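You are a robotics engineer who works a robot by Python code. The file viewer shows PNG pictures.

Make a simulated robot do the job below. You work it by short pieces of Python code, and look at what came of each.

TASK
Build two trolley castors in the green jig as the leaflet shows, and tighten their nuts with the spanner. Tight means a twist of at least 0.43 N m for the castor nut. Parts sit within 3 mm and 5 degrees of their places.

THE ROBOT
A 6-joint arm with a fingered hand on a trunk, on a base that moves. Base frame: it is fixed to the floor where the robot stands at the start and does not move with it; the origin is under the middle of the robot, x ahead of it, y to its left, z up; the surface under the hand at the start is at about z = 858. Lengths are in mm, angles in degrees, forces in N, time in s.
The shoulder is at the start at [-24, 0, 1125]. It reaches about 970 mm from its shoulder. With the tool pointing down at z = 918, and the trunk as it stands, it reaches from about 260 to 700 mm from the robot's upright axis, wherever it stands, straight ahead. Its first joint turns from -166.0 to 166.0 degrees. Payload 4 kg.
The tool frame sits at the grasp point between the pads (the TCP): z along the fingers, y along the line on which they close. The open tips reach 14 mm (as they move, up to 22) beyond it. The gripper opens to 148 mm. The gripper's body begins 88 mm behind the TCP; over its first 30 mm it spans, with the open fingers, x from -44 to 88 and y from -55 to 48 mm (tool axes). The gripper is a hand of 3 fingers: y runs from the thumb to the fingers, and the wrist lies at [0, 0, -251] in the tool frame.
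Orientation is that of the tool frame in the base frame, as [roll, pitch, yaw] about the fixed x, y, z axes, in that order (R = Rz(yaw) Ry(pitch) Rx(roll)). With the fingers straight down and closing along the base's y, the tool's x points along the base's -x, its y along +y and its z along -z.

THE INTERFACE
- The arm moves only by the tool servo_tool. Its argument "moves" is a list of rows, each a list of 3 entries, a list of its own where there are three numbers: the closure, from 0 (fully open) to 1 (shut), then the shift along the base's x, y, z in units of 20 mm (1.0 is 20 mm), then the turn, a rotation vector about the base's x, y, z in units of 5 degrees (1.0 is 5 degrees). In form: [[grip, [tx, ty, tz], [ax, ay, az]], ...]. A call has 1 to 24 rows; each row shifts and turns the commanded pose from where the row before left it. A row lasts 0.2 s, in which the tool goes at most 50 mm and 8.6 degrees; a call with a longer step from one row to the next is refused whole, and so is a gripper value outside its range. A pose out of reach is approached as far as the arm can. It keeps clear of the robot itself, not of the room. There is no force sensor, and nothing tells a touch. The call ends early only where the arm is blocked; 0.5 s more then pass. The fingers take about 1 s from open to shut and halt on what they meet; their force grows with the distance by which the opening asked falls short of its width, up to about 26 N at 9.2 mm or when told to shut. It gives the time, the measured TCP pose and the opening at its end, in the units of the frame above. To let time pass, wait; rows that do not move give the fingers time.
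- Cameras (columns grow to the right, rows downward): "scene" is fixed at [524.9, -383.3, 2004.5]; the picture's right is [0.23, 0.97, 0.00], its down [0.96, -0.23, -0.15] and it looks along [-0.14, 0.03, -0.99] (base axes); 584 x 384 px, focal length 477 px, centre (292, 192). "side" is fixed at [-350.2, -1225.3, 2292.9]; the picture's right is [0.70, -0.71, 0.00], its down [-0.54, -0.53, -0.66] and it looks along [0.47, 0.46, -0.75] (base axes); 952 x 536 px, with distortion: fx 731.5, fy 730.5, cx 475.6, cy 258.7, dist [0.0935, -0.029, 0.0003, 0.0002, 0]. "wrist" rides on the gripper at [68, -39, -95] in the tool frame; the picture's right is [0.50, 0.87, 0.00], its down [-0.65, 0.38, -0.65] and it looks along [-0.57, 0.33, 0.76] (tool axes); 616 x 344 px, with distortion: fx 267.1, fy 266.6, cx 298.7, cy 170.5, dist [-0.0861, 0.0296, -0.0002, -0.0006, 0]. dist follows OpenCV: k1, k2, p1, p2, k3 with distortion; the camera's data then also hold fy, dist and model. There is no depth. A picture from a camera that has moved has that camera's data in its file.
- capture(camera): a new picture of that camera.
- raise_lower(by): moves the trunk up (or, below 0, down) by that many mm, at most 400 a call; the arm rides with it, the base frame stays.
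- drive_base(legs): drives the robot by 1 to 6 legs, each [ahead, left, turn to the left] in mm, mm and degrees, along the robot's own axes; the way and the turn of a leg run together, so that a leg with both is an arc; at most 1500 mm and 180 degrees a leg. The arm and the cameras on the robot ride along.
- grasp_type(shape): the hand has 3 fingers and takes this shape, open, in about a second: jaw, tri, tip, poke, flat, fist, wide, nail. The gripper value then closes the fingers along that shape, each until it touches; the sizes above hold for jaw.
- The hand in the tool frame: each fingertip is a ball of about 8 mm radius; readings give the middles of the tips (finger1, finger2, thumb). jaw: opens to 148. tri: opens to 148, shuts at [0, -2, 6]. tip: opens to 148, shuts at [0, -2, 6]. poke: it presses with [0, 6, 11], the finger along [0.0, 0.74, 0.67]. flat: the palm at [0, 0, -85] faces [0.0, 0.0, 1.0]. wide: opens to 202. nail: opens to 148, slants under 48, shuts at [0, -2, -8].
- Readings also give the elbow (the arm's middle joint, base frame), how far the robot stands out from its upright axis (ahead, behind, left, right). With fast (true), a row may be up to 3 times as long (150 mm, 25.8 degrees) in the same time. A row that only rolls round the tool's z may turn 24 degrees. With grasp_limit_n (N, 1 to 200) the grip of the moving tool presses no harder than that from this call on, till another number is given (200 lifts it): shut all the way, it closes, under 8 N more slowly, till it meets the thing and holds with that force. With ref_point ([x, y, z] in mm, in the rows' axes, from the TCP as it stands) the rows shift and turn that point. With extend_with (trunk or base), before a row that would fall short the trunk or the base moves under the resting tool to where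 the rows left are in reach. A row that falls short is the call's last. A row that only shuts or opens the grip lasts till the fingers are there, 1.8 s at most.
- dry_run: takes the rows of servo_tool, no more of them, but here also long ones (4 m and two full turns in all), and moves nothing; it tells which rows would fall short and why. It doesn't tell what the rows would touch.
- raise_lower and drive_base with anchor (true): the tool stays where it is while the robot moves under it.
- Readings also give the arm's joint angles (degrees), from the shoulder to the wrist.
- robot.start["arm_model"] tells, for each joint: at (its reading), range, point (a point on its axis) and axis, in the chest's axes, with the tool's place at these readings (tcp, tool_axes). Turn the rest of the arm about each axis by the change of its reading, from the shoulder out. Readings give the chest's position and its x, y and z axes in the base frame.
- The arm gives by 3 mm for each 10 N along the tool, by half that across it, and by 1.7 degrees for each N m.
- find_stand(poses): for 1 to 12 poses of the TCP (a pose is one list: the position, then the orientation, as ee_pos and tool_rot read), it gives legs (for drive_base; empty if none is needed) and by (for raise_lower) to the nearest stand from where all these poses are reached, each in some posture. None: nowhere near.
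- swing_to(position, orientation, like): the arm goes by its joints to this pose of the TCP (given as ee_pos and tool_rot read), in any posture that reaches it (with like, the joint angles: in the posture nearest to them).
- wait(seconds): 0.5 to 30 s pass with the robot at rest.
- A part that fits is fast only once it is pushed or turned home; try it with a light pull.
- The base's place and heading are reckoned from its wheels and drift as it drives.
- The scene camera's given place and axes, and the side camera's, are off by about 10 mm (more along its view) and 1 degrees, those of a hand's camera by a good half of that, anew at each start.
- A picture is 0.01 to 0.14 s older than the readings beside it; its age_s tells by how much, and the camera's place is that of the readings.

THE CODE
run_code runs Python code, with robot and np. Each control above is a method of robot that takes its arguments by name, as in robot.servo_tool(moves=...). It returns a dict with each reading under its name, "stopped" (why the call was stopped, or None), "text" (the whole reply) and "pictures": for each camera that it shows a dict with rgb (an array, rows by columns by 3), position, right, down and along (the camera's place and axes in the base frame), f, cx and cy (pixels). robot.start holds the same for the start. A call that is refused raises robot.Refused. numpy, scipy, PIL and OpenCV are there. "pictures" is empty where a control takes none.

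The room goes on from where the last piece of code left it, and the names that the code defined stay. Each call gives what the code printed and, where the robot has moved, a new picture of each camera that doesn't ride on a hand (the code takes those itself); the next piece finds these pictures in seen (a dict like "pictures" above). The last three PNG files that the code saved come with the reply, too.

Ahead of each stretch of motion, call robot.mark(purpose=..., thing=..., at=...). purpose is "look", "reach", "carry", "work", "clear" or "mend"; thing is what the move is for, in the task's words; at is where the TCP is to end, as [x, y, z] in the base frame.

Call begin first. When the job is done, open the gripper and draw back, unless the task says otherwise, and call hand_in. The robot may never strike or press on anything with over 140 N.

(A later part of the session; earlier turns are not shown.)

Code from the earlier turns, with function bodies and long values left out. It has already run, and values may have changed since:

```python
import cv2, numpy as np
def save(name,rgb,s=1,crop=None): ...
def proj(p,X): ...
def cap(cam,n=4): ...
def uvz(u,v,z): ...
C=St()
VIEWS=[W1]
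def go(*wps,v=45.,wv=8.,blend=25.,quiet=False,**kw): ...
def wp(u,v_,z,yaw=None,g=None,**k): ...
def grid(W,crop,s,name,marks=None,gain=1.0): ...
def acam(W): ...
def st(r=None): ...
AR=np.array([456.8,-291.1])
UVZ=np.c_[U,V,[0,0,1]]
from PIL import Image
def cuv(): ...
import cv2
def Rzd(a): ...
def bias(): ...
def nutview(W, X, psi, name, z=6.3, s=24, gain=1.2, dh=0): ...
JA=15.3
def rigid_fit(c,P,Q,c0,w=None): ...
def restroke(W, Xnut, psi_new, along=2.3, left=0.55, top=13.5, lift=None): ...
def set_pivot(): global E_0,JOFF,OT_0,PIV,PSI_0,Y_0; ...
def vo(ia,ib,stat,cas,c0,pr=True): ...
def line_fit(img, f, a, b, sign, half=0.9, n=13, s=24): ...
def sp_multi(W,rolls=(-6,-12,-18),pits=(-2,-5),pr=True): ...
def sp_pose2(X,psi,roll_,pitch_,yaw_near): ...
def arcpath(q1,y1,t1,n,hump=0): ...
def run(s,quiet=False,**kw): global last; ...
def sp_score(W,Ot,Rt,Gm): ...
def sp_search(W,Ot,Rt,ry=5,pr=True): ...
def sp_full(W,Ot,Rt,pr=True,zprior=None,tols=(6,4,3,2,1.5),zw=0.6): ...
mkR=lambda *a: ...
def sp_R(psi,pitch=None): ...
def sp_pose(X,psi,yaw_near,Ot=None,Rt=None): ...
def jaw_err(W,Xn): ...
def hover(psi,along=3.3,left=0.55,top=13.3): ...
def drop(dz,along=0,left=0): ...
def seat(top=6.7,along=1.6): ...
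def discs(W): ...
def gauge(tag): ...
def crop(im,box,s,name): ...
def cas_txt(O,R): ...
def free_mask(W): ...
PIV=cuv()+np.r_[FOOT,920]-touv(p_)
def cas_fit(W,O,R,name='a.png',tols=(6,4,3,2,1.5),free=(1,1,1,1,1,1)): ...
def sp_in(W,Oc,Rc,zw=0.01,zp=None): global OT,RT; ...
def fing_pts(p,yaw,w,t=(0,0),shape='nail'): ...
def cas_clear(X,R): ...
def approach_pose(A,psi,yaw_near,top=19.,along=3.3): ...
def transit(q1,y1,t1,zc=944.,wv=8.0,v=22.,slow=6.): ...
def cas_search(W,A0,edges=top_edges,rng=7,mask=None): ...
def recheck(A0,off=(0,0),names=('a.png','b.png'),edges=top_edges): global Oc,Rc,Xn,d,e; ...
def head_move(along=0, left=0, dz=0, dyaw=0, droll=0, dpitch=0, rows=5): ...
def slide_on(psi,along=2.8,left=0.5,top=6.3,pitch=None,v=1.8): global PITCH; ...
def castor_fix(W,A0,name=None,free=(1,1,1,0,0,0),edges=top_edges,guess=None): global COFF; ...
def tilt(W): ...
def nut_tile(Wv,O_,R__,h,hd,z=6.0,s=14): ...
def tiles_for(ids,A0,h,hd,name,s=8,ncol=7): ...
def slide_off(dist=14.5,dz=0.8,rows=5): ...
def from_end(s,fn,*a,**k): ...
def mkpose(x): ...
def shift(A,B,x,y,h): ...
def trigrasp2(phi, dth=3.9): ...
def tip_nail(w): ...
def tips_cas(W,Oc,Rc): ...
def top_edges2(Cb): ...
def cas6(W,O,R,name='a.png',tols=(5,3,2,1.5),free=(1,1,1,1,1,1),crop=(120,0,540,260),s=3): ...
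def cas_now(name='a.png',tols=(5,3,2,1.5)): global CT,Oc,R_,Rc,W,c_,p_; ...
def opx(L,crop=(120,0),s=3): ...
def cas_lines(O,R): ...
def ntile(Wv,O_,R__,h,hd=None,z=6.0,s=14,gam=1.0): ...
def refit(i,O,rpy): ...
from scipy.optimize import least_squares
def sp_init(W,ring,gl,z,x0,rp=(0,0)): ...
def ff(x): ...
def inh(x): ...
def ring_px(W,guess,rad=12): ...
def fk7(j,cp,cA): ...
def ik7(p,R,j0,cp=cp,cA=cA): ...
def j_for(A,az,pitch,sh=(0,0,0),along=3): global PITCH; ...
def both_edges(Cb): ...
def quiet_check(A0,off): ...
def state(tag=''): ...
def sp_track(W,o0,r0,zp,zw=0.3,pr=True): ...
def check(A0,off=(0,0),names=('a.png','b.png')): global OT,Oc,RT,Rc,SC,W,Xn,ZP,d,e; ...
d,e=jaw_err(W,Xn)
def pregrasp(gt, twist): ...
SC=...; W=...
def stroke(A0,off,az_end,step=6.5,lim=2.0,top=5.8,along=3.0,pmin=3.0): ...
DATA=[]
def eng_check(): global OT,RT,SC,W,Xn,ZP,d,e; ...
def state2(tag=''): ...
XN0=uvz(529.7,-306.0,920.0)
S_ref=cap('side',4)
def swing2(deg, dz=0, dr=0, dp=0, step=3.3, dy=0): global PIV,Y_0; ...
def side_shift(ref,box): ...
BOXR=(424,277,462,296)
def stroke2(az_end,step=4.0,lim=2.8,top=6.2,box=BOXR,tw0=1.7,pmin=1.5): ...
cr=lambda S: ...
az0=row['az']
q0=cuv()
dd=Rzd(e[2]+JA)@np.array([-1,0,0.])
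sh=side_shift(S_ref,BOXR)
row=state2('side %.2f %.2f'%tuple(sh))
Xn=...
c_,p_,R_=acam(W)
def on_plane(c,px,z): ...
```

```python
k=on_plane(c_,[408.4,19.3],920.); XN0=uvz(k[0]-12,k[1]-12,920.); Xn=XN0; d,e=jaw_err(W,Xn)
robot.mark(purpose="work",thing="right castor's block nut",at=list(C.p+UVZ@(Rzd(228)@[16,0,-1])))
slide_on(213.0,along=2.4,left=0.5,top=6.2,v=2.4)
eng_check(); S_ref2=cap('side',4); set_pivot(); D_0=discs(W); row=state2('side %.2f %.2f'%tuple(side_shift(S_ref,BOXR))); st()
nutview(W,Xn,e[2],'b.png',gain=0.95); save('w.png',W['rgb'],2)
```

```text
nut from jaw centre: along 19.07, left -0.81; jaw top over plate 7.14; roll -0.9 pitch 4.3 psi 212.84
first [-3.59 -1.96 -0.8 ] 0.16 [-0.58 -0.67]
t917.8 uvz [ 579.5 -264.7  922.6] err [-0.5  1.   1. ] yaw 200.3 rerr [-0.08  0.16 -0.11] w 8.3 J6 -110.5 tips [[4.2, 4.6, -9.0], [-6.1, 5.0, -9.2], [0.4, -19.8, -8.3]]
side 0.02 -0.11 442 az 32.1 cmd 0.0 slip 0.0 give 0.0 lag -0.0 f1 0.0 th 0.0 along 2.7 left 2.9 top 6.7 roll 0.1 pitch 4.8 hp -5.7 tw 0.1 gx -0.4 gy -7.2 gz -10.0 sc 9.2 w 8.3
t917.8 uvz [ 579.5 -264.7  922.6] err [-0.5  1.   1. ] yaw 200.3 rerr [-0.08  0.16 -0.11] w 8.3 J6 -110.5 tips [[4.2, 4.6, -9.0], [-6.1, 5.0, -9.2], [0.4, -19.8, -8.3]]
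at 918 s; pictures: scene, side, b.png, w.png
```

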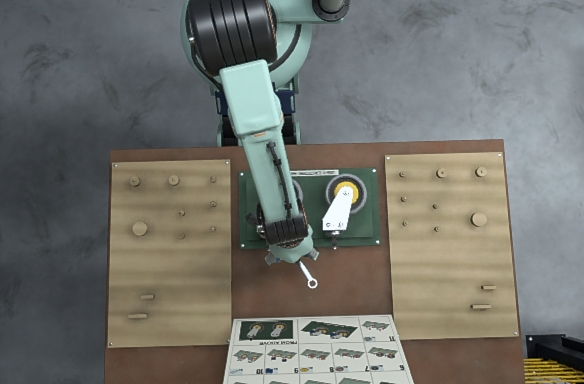

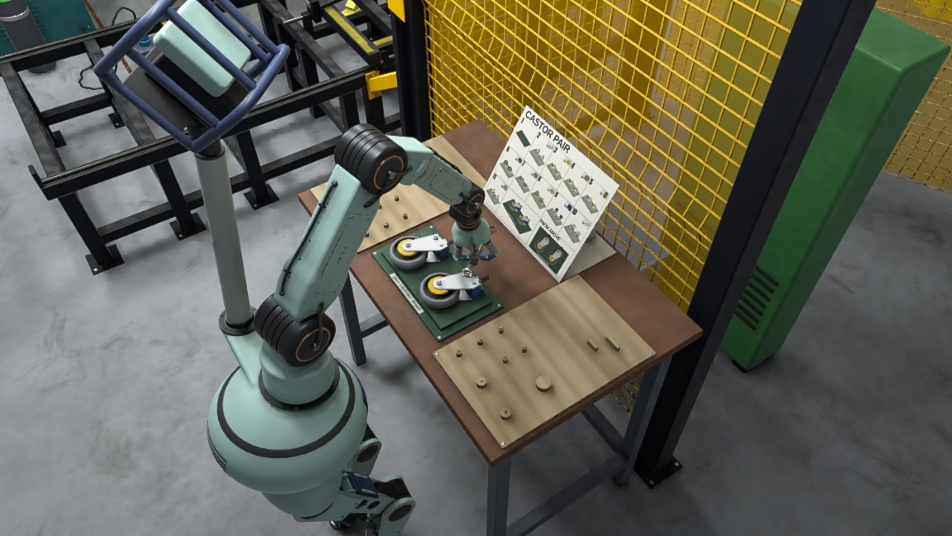

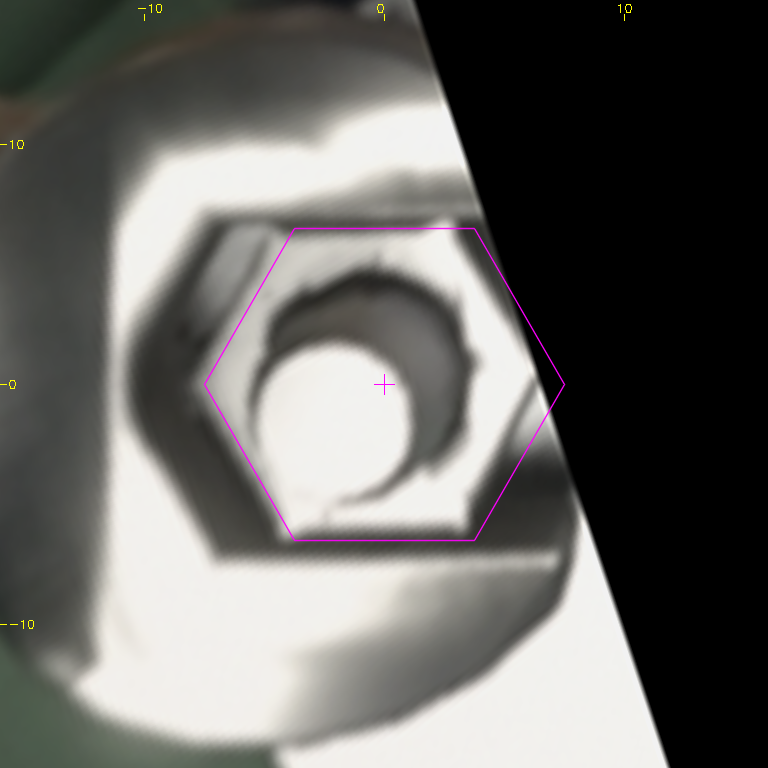

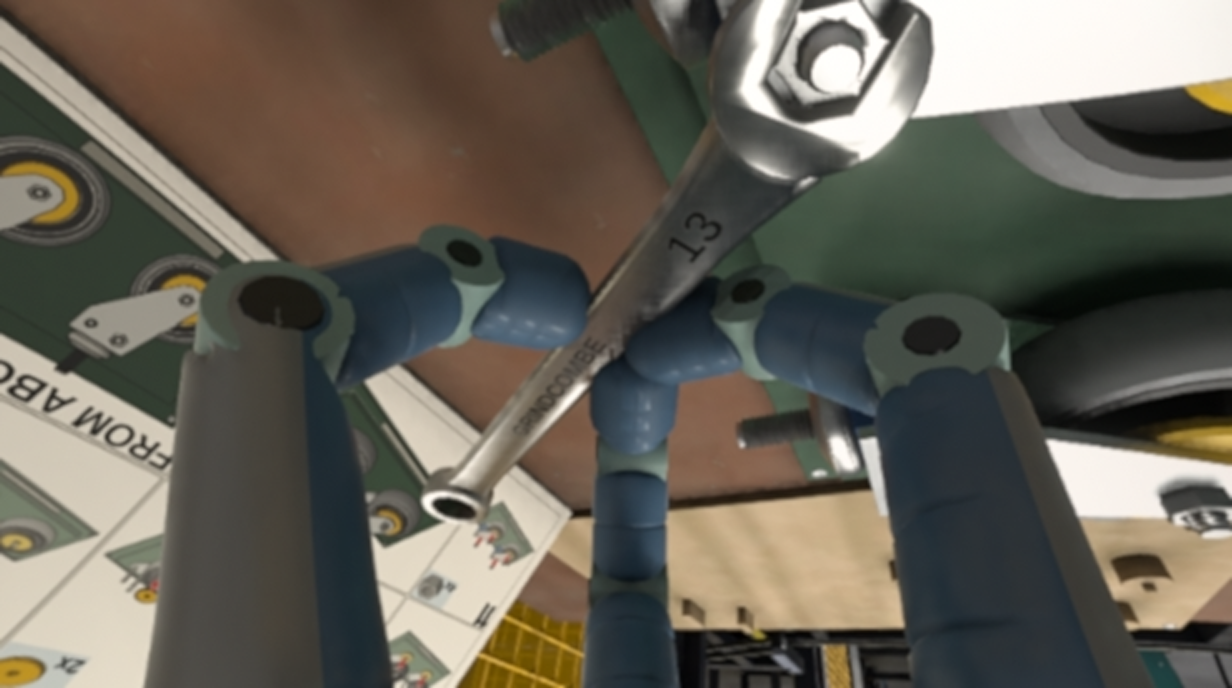

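```python
XN0=Xn.copy(); S_ref=S_ref2
def load(box,steps=10,step=3.0,f1max=2.7,smax=7.0,top=6.2):
    row=DATA[-1]
    for k in range(steps):
        a=step if (row['f1']<1.0 and row['slip']<3.5) else 1.6
        dh=np.clip(top-row['top'],-0.8,0.0)*0.5
        swing2(a,dz=dh,step=1.5); eng_check(); sh=side_shift(S_ref,box); row=state2('side %.2f %.2f'%tuple(sh))
        if row['f1']>f1max or row['slip']>smax or row['top']>9 or abs(row['roll'])>10 or SC<0.6 or row['gz']>-6 or row['gz']<-12.5 or abs(row['along']-3.3)>3.0 or np.hypot(*sh)>0.75: print('halt'); break
    nutview(W,Xn,e[2],'b.png',gain=0.95); save('w.png',W['rgb'],2); st()
robot.mark(purpose="work",thing="right castor's block nut",at=list(uvz(*(PIV+Rzd(-10)@(cuv()-PIV)))))
load(BOXR,steps=7)
```

```text
side 0.00 -0.01 443 az 30.6 cmd 3.0 slip 1.6 give 1.0 lag 1.6 f1 0.4 th 0.2 along 3.1 left -0.1 top 6.9 roll -0.0 pitch 4.0 hp -6.2 tw 1.5 gx -0.3 gy -7.1 gz -10.3 sc 9.3 w 8.1
side 0.02 0.01 444 az 28.2 cmd 6.0 slip 2.1 give 1.6 lag 1.4 f1 0.9 th 1.9 along 3.3 left 0.7 top 6.7 roll 0.2 pitch 4.2 hp -6.0 tw 2.0 gx -0.4 gy -6.2 gz -10.2 sc 9.1 w 7.8
side 0.01 0.00 445 az 25.7 cmd 9.0 slip 2.6 give 0.9 lag 2.1 f1 1.1 th 1.8 along 1.8 left -0.5 top 7.6 roll 0.2 pitch 3.9 hp -6.3 tw 2.8 gx -0.2 gy -6.4 gz -10.5 sc 9.2 w 7.8
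side 0.03 0.02 446 az 24.3 cmd 10.6 slip 2.8 give 1.7 lag 2.3 f1 1.0 th 1.8 along 3.4 left -0.1 top 7.6 roll 0.2 pitch 4.1 hp -6.3 tw 2.5 gx -0.3 gy -6.3 gz -10.4 sc 9.2 w 7.8
side 0.02 0.01 447 az 22.6 cmd 12.2 slip 2.8 give 1.1 lag 2.3 f1 1.0 th 1.8 along 2.0 left -0.5 top 8.3 roll -0.0 pitch 3.6 hp -6.6 tw 2.6 gx -0.2 gy -6.4 gz -10.6 sc 9.2 w 7.8
side 0.05 0.02 448 az 22.4 cmd 13.8 slip 4.1 give 1.5 lag 3.9 f1 1.1 th 1.8 along 2.1 left -1.7 top 7.7 roll -0.0 pitch 2.2 hp -8.1 tw 4.0 gx -0.4 gy -6.6 gz -11.1 sc 9.2 w 7.8
side 0.06 0.01 449 az 21.1 cmd 15.4 slip 4.4 give 3.8 lag 4.0 f1 1.5 th 2.3 along 2.8 left 0.4 top 7.4 roll 0.2 pitch 2.3 hp -7.8 tw 4.3 gx -0.2 gy -6.3 gz -11.1 sc 9.2 w 7.8
t922.7 uvz [ 587.5 -275.1  919.4] err [-2.   5.8  0.3] yaw 184.9 rerr [-0.03  0.49  0.51] w 7.8 J6 -90.5 tips [[3.9, 6.1, -8.2], [-6.5, 6.2, -8.7], [0.2, -18.0, -8.1]]
at 923 s; pictures: scene, side, b.png, w.png
```

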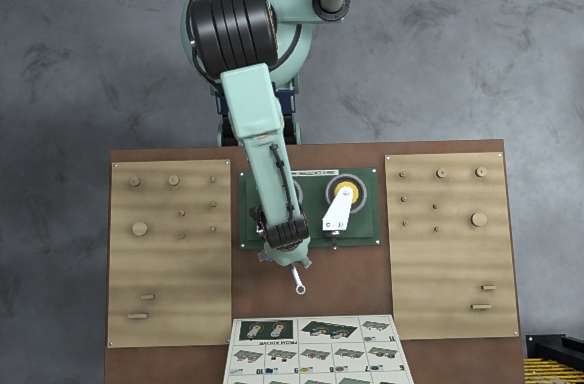

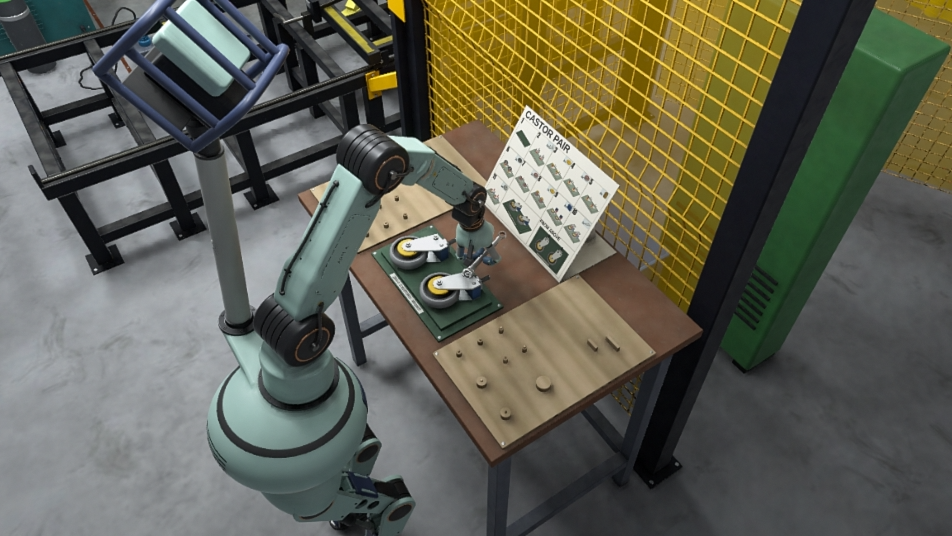

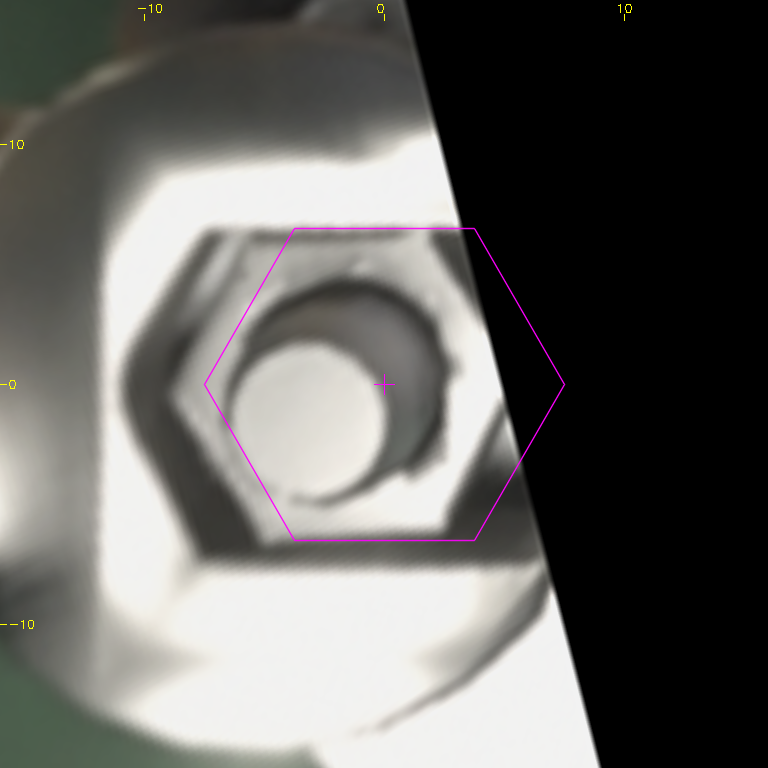

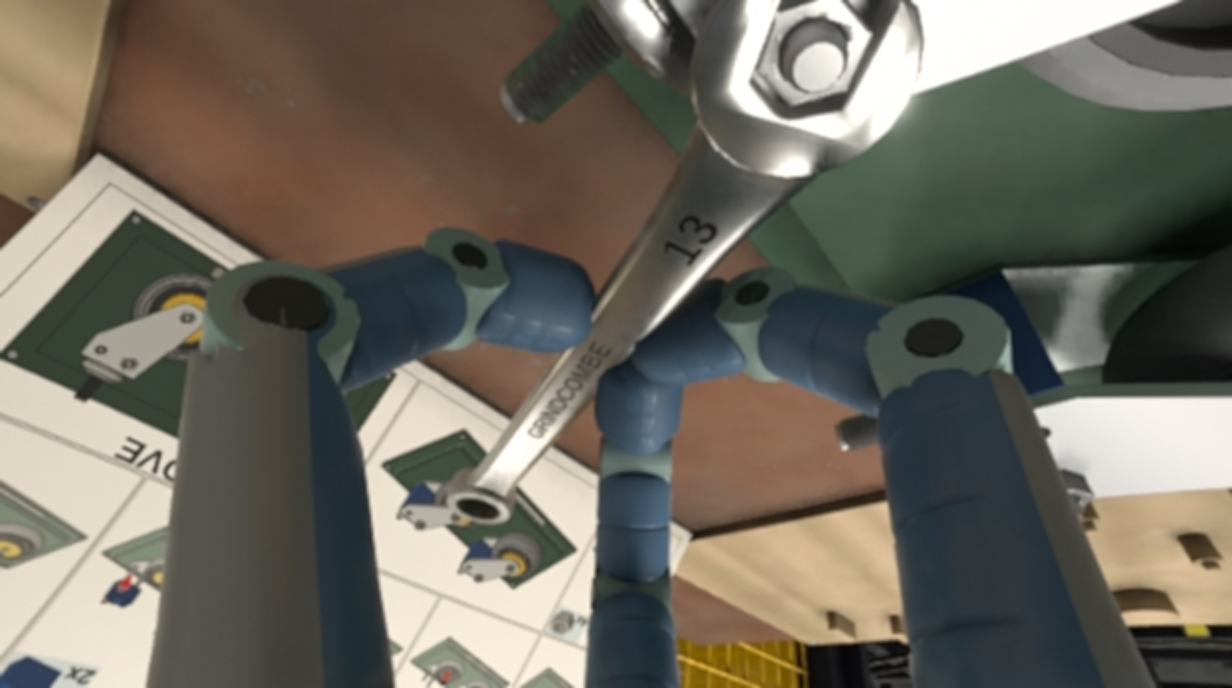

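```python
load(BOXR,steps=4,smax=7.6)
```

```text
side 0.06 -0.02 450 az 18.9 cmd 17.0 slip 3.8 give 2.2 lag 3.3 f1 1.4 th 2.4 along 1.8 left -0.3 top 8.4 roll 0.1 pitch 2.2 hp -7.9 tw 3.7 gx 0.2 gy -6.3 gz -11.3 sc 9.2 w 7.8
side 0.07 -0.03 451 az 17.7 cmd 18.6 slip 4.3 give 2.6 lag 3.8 f1 1.3 th 2.4 along 1.6 left -0.4 top 8.2 roll -0.3 pitch 1.4 hp -8.8 tw 4.1 gx 0.1 gy -6.3 gz -11.4 sc 9.1 w 7.8
side 0.07 -0.02 452 az 16.2 cmd 20.2 slip 4.3 give 2.3 lag 3.8 f1 1.4 th 2.4 along 2.3 left -0.8 top 7.4 roll 0.5 pitch 1.4 hp -8.6 tw 4.3 gx -0.1 gy -6.2 gz -11.2 sc 9.1 w 7.8
side 0.05 -0.03 453 az 15.0 cmd 21.8 slip 4.7 give 2.4 lag 4.3 f1 1.4 th 2.4 along 2.1 left -1.2 top 8.2 roll 0.1 pitch 0.9 hp -9.2 tw 4.5 gx 0.0 gy -6.4 gz -11.5 sc 9.1 w 7.8
t925.5 uvz [ 591.1 -283.9  917.7] err [-1.1  4.   0.2] yaw 178.5 rerr [-0.3   0.12  0.34] w 7.8 J6 -81.8 tips [[3.9, 6.1, -8.2], [-4.3, 6.6, -9.3], [0.2, -18.0, -8.1]]
at 925 s; pictures: scene, side, b.png, w.png
```

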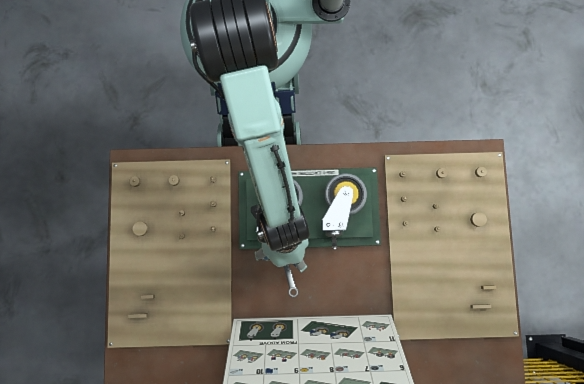

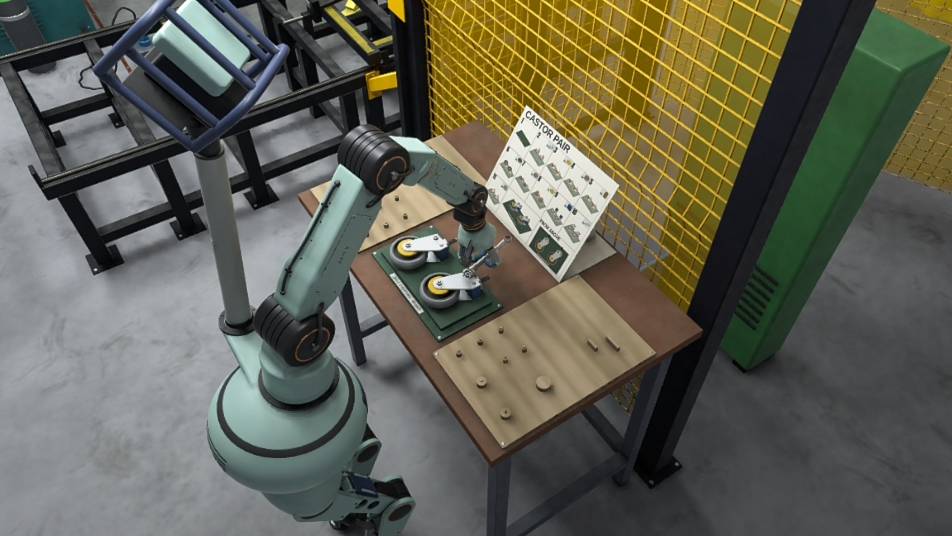

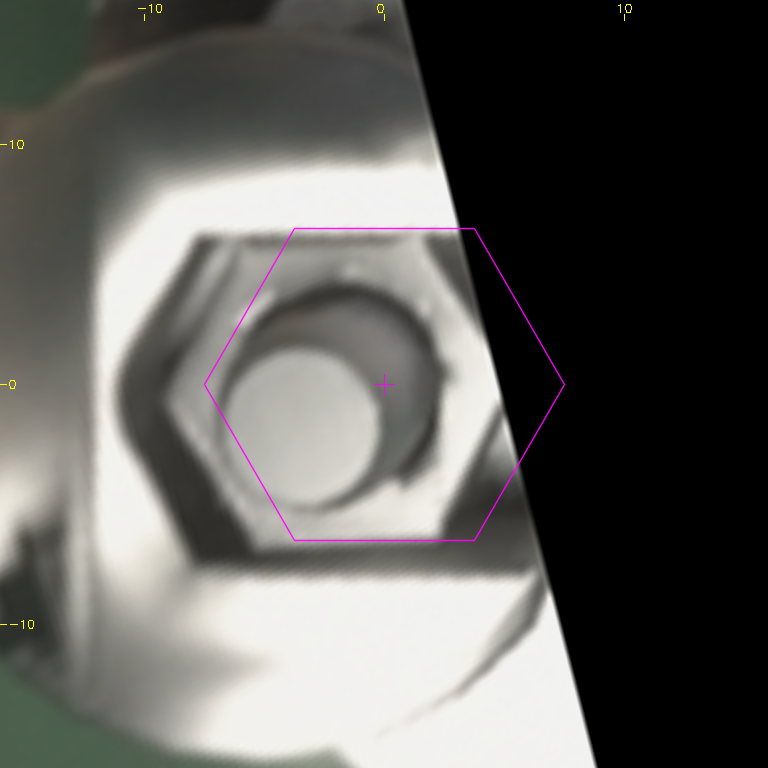

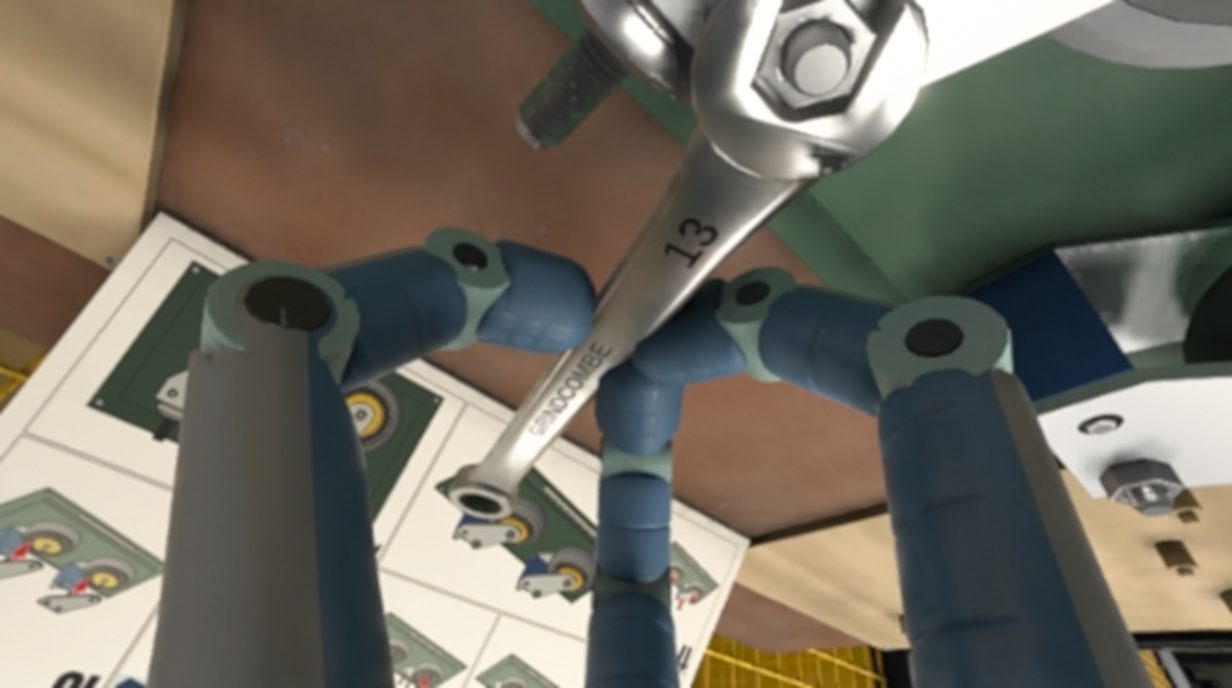

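```python
def load2(box,steps,step=3.0,dz=0.0,gy0=-7.2,azmin=-12):
    row=DATA[-1]; s0=row['slip']
    for k in range(steps):
        swing2(step,dz=dz if row['pitch']<3 else 0,step=1.5,dy=np.clip(row['tw']-4.0,0,0.6)); eng_check(); sh=side_shift(S_ref,box); prev=row; row=state2('side %.2f %.2f'%tuple(sh))
        if row['f1']>2.8 or row['slip']>s0+2.8 or row['top']>9.5 or abs(row['roll'])>10 or SC<0.6 or row['gz']>-6 or row['gz']<-12.6 or abs(row['along']-2.8)>3.0 or np.hypot(*sh)>0.55 or row['az']<azmin: print('halt'); break
    nutview(W,Xn,e[2],'b.png',gain=0.95); save('w.png',W['rgb'],2); st()
robot.mark(purpose="work",thing="right castor's block nut",at=list(uvz(*(PIV+Rzd(-18)@(cuv()-PIV)))))
load2(BOXR,7,dz=0.6)
```

```text
side 0.06 -0.00 454 az 12.2 cmd 24.8 slip 4.9 give 3.3 lag 5.1 f1 1.5 th 2.5 along 0.8 left -0.8 top 9.4 roll 5.5 pitch -0.6 hp -9.5 tw 4.3 gx 0.4 gy -6.8 gz -12.1 sc 9.1 w 7.8
side 0.03 0.00 455 az 10.1 cmd 27.8 slip 5.8 give 4.5 lag 5.5 f1 1.7 th 2.5 along 3.2 left -0.5 top 7.9 roll 0.5 pitch 1.7 hp -8.7 tw 4.6 gx 0.1 gy -6.3 gz -11.4 sc 9.0 w 7.8
side 0.03 0.11 456 az 6.9 cmd 30.8 slip 5.6 give 3.5 lag 5.2 f1 1.3 th 2.7 along 2.4 left -1.0 top 8.4 roll -0.4 pitch 2.1 hp -8.1 tw 3.8 gx 0.0 gy -6.1 gz -11.3 sc 9.1 w 7.7
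side 0.01 0.15 457 az 3.4 cmd 33.8 slip 5.2 give 3.2 lag 4.6 f1 1.3 th 2.9 along 2.2 left -0.6 top 8.9 roll -0.5 pitch 1.5 hp -8.9 tw 3.7 gx 0.4 gy -6.2 gz -11.8 sc 9.0 w 7.7
side -0.03 0.24 458 az 0.6 cmd 36.8 slip 5.3 give 2.4 lag 4.6 f1 1.3 th 2.8 along 1.5 left -1.3 top 8.1 roll -0.4 pitch 2.6 hp -8.0 tw 4.1 gx 0.3 gy -6.0 gz -11.1 sc 9.0 w 7.7
side -0.03 0.36 459 az -1.3 cmd 39.8 slip 6.4 give 4.3 lag 5.8 f1 1.7 th 2.9 along 2.0 left -0.6 top 8.3 roll -1.0 pitch 3.1 hp -7.7 tw 4.8 gx 0.4 gy -5.9 gz -11.0 sc 9.2 w 7.7
side -0.11 0.53 460 az -3.4 cmd 42.8 slip 7.3 give 3.5 lag 6.7 f1 1.5 th 3.8 along 1.3 left -2.3 top 9.5 roll -1.7 pitch 2.8 hp -7.9 tw 5.3 gx 0.6 gy -5.9 gz -10.7 sc 9.2 w 6.9
halt
t930.5 uvz [ 594.1 -306.4  922.9] err [-1.2  5.5  1.8] yaw 159.6 rerr [-0.13  0.3   0.22] w 6.9 J6 -59.7 tips [[3.7, 6.6, -8.3], [-5.4, 6.9, -8.7], [0.2, -16.7, -6.5]]
at 930 s; pictures: scene, side, b.png, w.png
```

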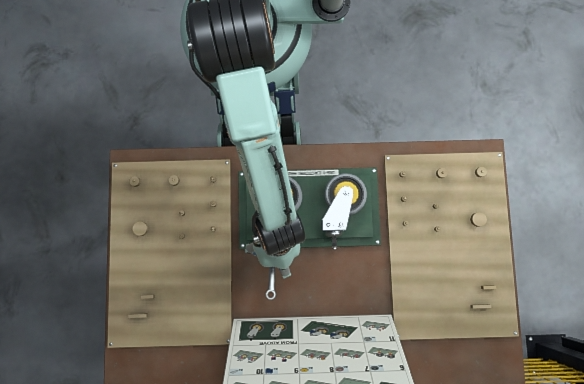

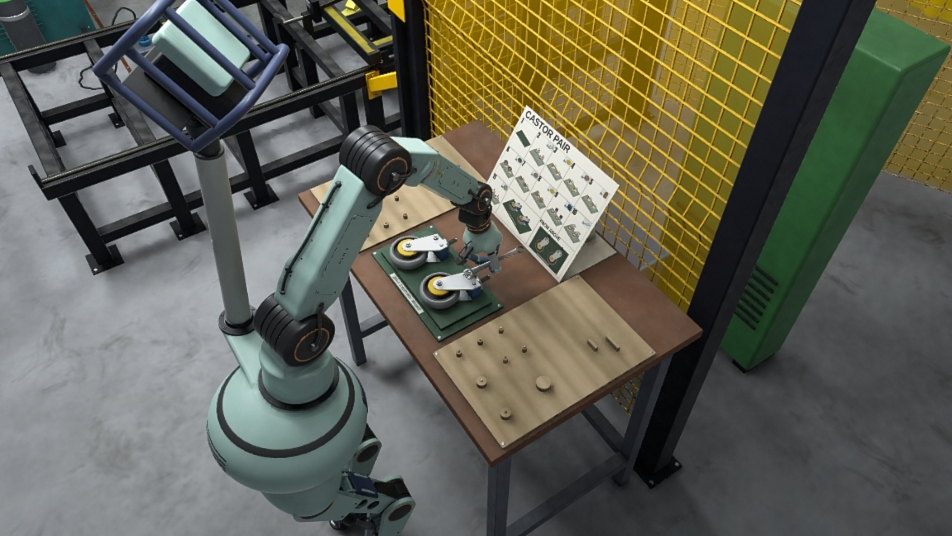

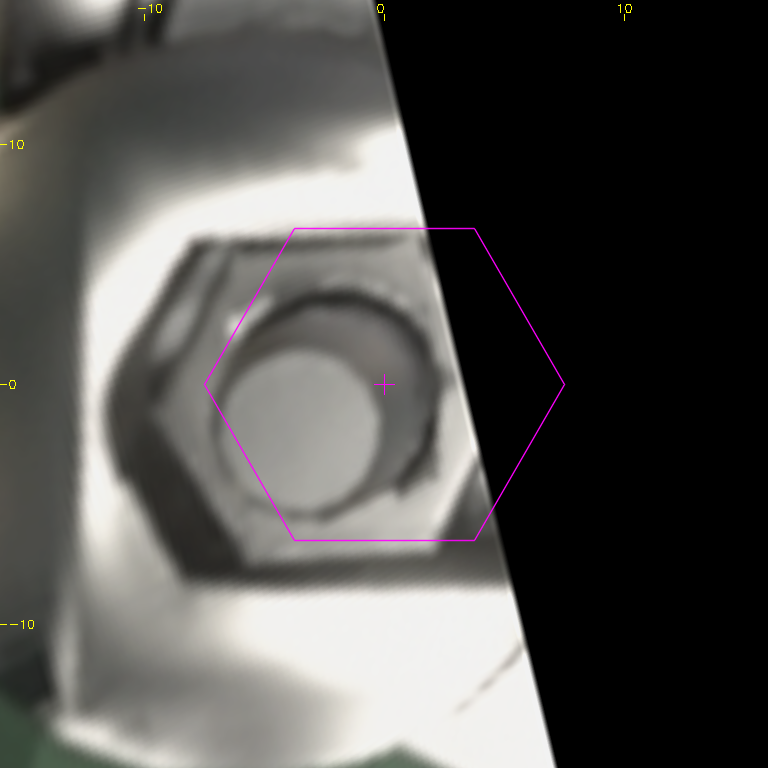

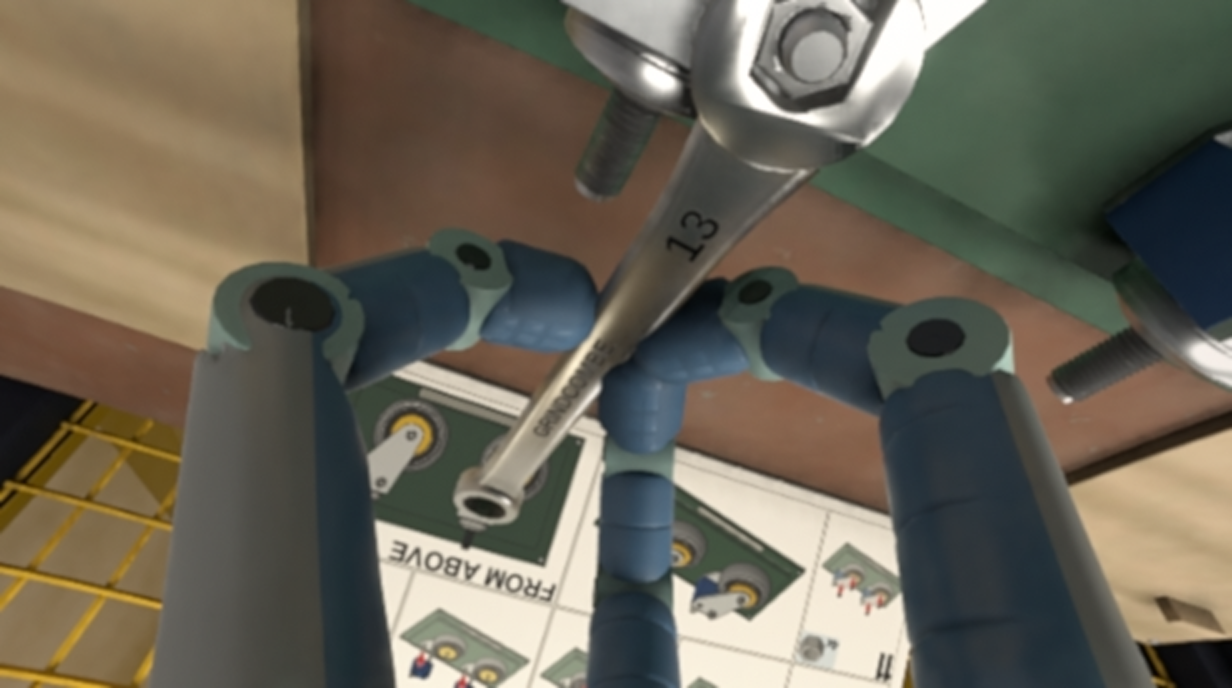

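```python
def unwedge(box,first,n=6):
    row=DATA[-1]; az0=row['az']
    for k in range(n):
        swing2(-first if k==0 else -1.3,step=1.7); eng_check(); sh=side_shift(S_ref,box); row=state2('side %.2f %.2f'%tuple(sh))
        if row['az']-az0>2.3 and row['f1']<0.3: break
    nutview(W,Xn,e[2],'b.png',gain=0.95); save('w.png',W['rgb'],2); st(); return row
robot.mark(purpose="clear",thing="right castor's block nut",at=list(uvz(*(PIV+Rzd(9)@(cuv()-PIV)))))
row=unwedge(BOXR,6.5,n=5)
```

```text
side 0.06 0.15 461 az -1.9 cmd 36.3 slip 2.3 give 1.1 lag 2.1 f1 0.1 th 2.3 along 2.9 left -0.5 top 8.6 roll 0.4 pitch 2.8 hp -7.6 tw 0.5 gx 0.4 gy -6.9 gz -10.1 sc 8.9 w 6.0
side 0.06 -0.01 462 az -1.8 cmd 35.0 slip 1.1 give 0.7 lag 0.6 f1 -0.1 th 2.3 along 3.3 left 0.6 top 7.5 roll 0.6 pitch 3.3 hp -7.1 tw -1.0 gx 0.0 gy -6.6 gz -9.6 sc 8.9 w 5.9
side 0.05 -0.03 463 az -0.9 cmd 33.7 slip 0.7 give 0.4 lag 0.3 f1 -0.2 th 2.2 along 3.7 left 0.6 top 7.2 roll 0.5 pitch 3.1 hp -7.3 tw -1.0 gx 0.0 gy -6.7 gz -9.7 sc 9.0 w 5.9
t932.6 uvz [ 595.8 -299.1  921.8] err [0.9 2.2 0.7] yaw 168.7 rerr [-0.18  0.28 -0.38] w 5.9 J6 -70.0 tips [[3.8, 6.8, -8.6], [-5.5, 6.6, -8.1], [0.1, -18.0, -7.0]]
at 933 s; pictures: scene, side, b.png, w.png
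```

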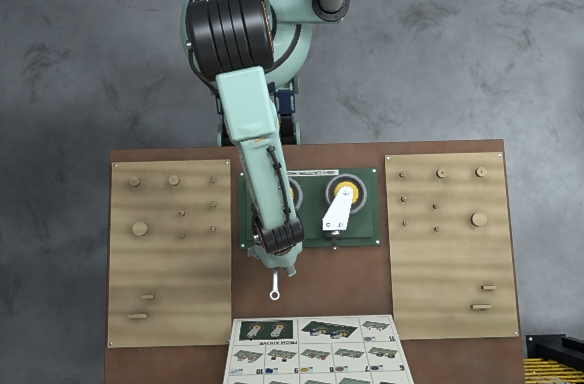

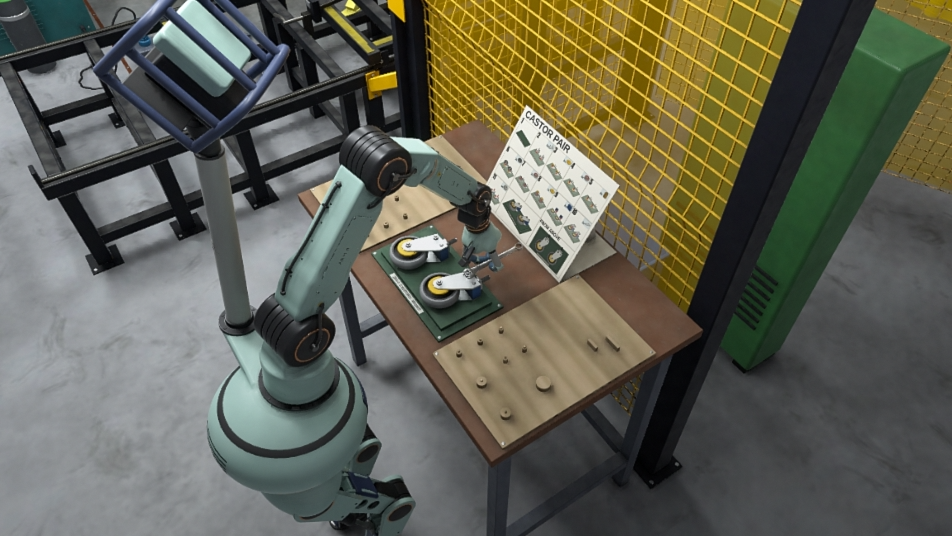

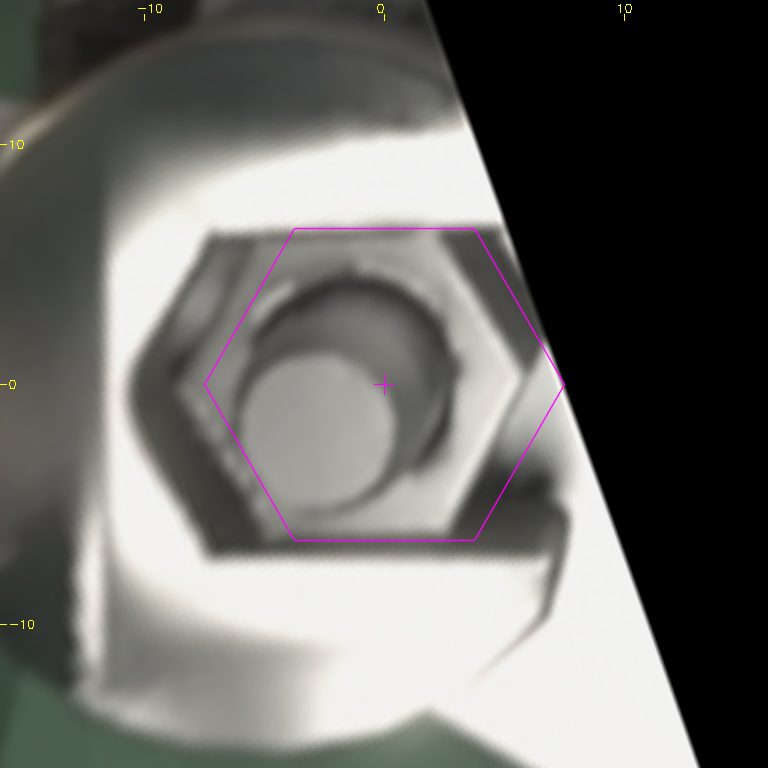

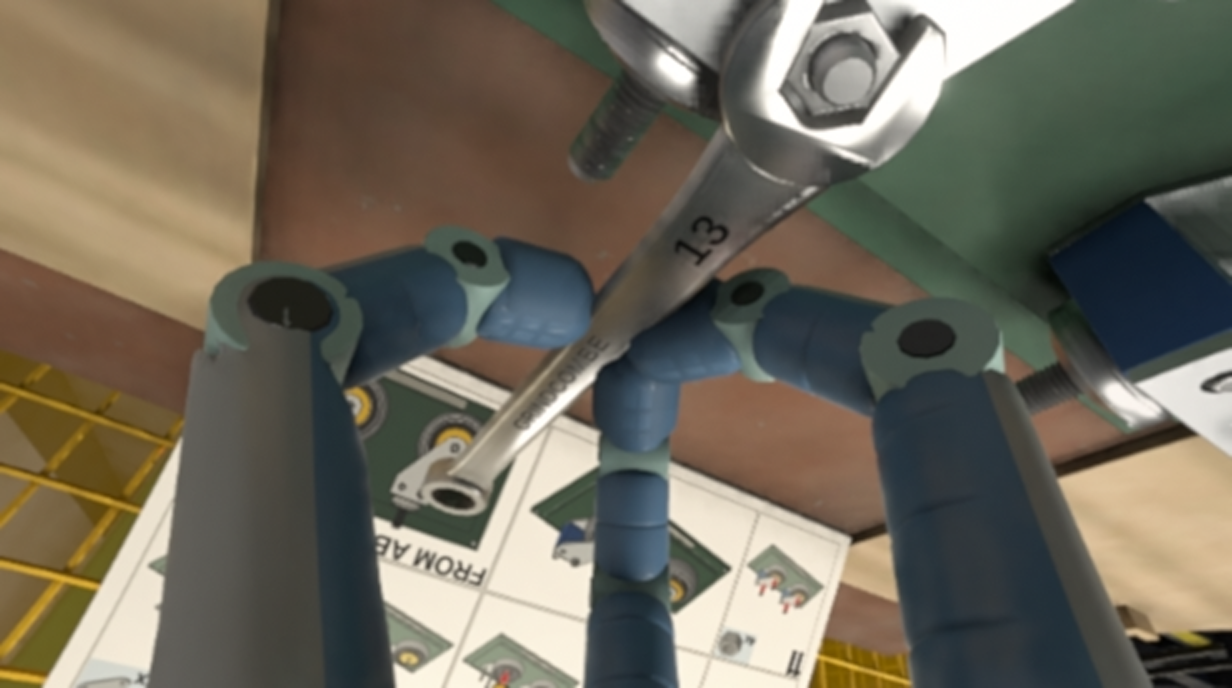

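```python
def slide_free(box,total=18.0):
    row=DATA[-1]; a0=row['along']; gx0=row['gx']; q0=cuv(); dd=Rzd(e[2]+JA)@np.array([-1,0,0.])
    go(wp(*(q0+4.5*dd),v=2.3),quiet=True); eng_check(); sh=side_shift(S_ref,box); row=state2('side %.2f %.2f'%tuple(sh))
    if row['along']-a0>1.9 and row['gx']-gx0<0.7 and np.hypot(*sh)<0.3:
        go(wp(*(q0+total*dd+[0,0,0.5]),v=4.5),quiet=True); eng_check(); sh=side_shift(S_ref,box); row=state2('side %.2f %.2f'%tuple(sh))
    else: print('not free')
    save('w.png',W['rgb'],2); st(); return row
row=slide_free(BOXR)
```

```text
side 0.06 -0.03 464 az -0.3 cmd 33.7 slip 1.4 give -0.3 lag 0.7 f1 -0.3 th 1.8 along 5.1 left -0.8 top 6.9 roll -0.2 pitch 2.4 hp -8.2 tw -0.8 gx 0.2 gy -7.1 gz -10.0 sc 8.8 w 6.0
not free
t933.3 uvz [ 597.5 -299.6  920.6] err [-1.7  0.7 -0.5] yaw 168.7 rerr [-0.18  0.37  0.12] w 6.0 J6 -70.6 tips [[3.7, 5.2, -7.8], [-6.1, 4.4, -7.5], [0.1, -18.0, -7.0]]
at 933 s; pictures: scene, side, w.png
```

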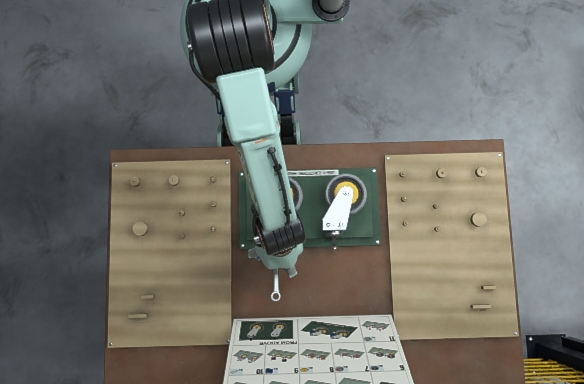

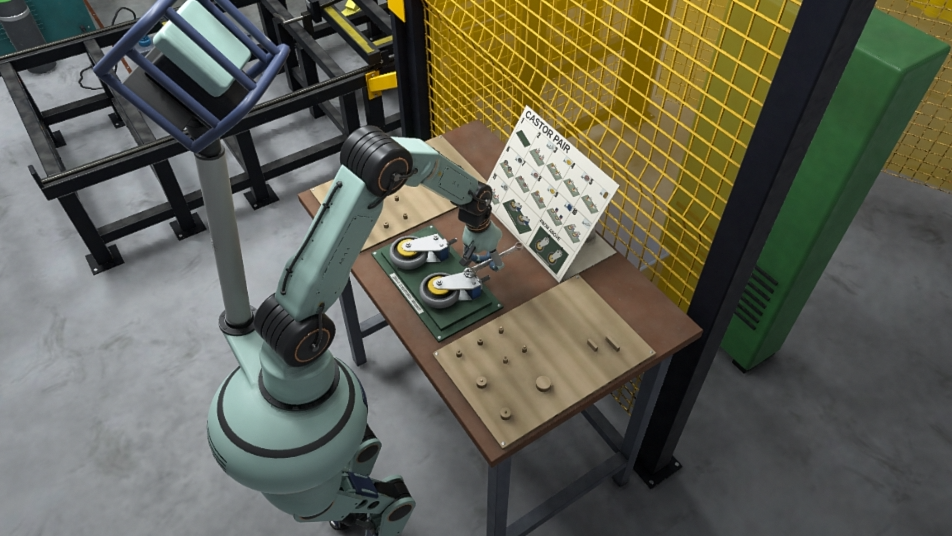

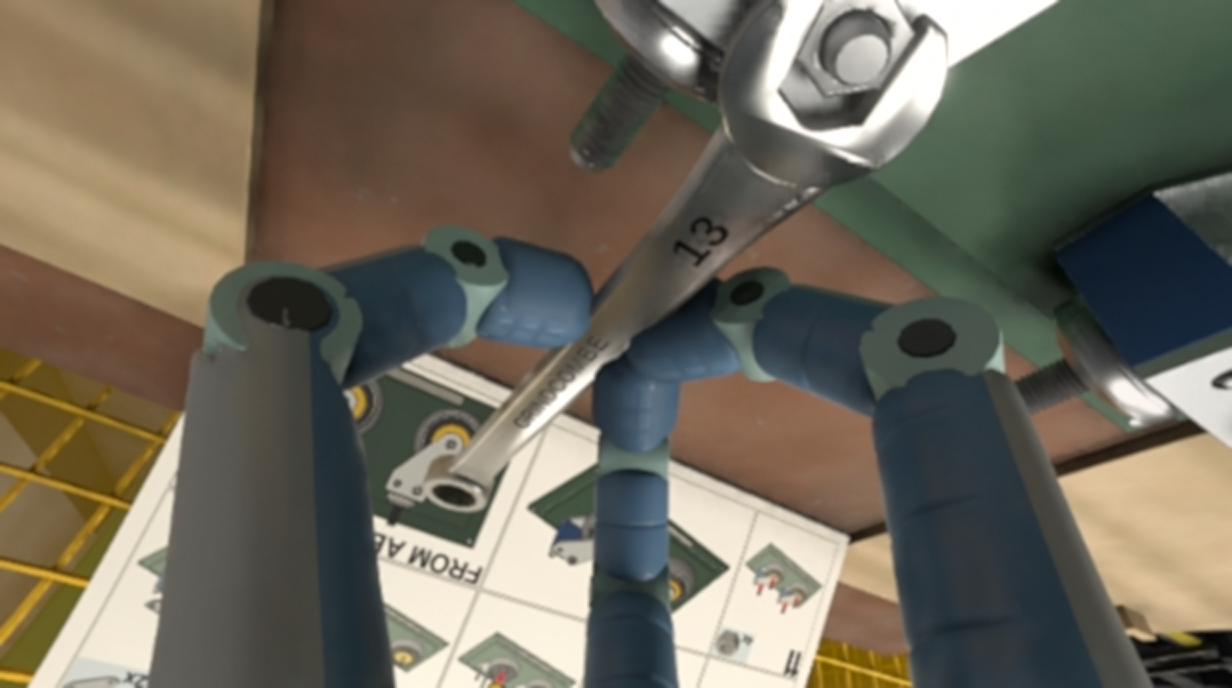

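```python
q0=cuv(); dd=Rzd(e[2]+JA)@np.array([-1,0,0.])
go(wp(*(q0+13*dd+[0,0,1.0]),v=4.5),quiet=True); eng_check(); sh=side_shift(S_ref,BOXR); row=state2('side %.2f %.2f'%tuple(sh)); save('w.png',W['rgb'],2)
ims=[]
for i in (365,402,404,452,453):
    Wv=VIEWS[i]; X=uvz(529.5,-156.2,920.1)
    im=ntile(Wv,X,UVZ,np.zeros(2),s=10,gam=1.0,z=6.3); cv2.putText(im,str(i),(30,250),0,.5,(0,255,255))
    ims.append([im,ntile(Wv,X,UVZ,np.zeros(2),hd=56,s=10,gam=1.0,z=6.3)])
Image.fromarray(np.vstack([np.hstack([m[k] for m in ims]) for k in (0,1)])).save('b.png')
```

```text
side 0.06 -0.05 465 az 1.3 cmd 33.7 slip 3.0 give -0.5 lag 1.1 f1 -0.2 th 1.3 along 20.0 left -3.6 top 7.3 roll -0.5 pitch 2.4 hp -8.2 tw 0.9 gx -0.1 gy -7.1 gz -9.5 sc 9.1 w 6.0
at 934 s; pictures: scene, side, w.png, b.png
```

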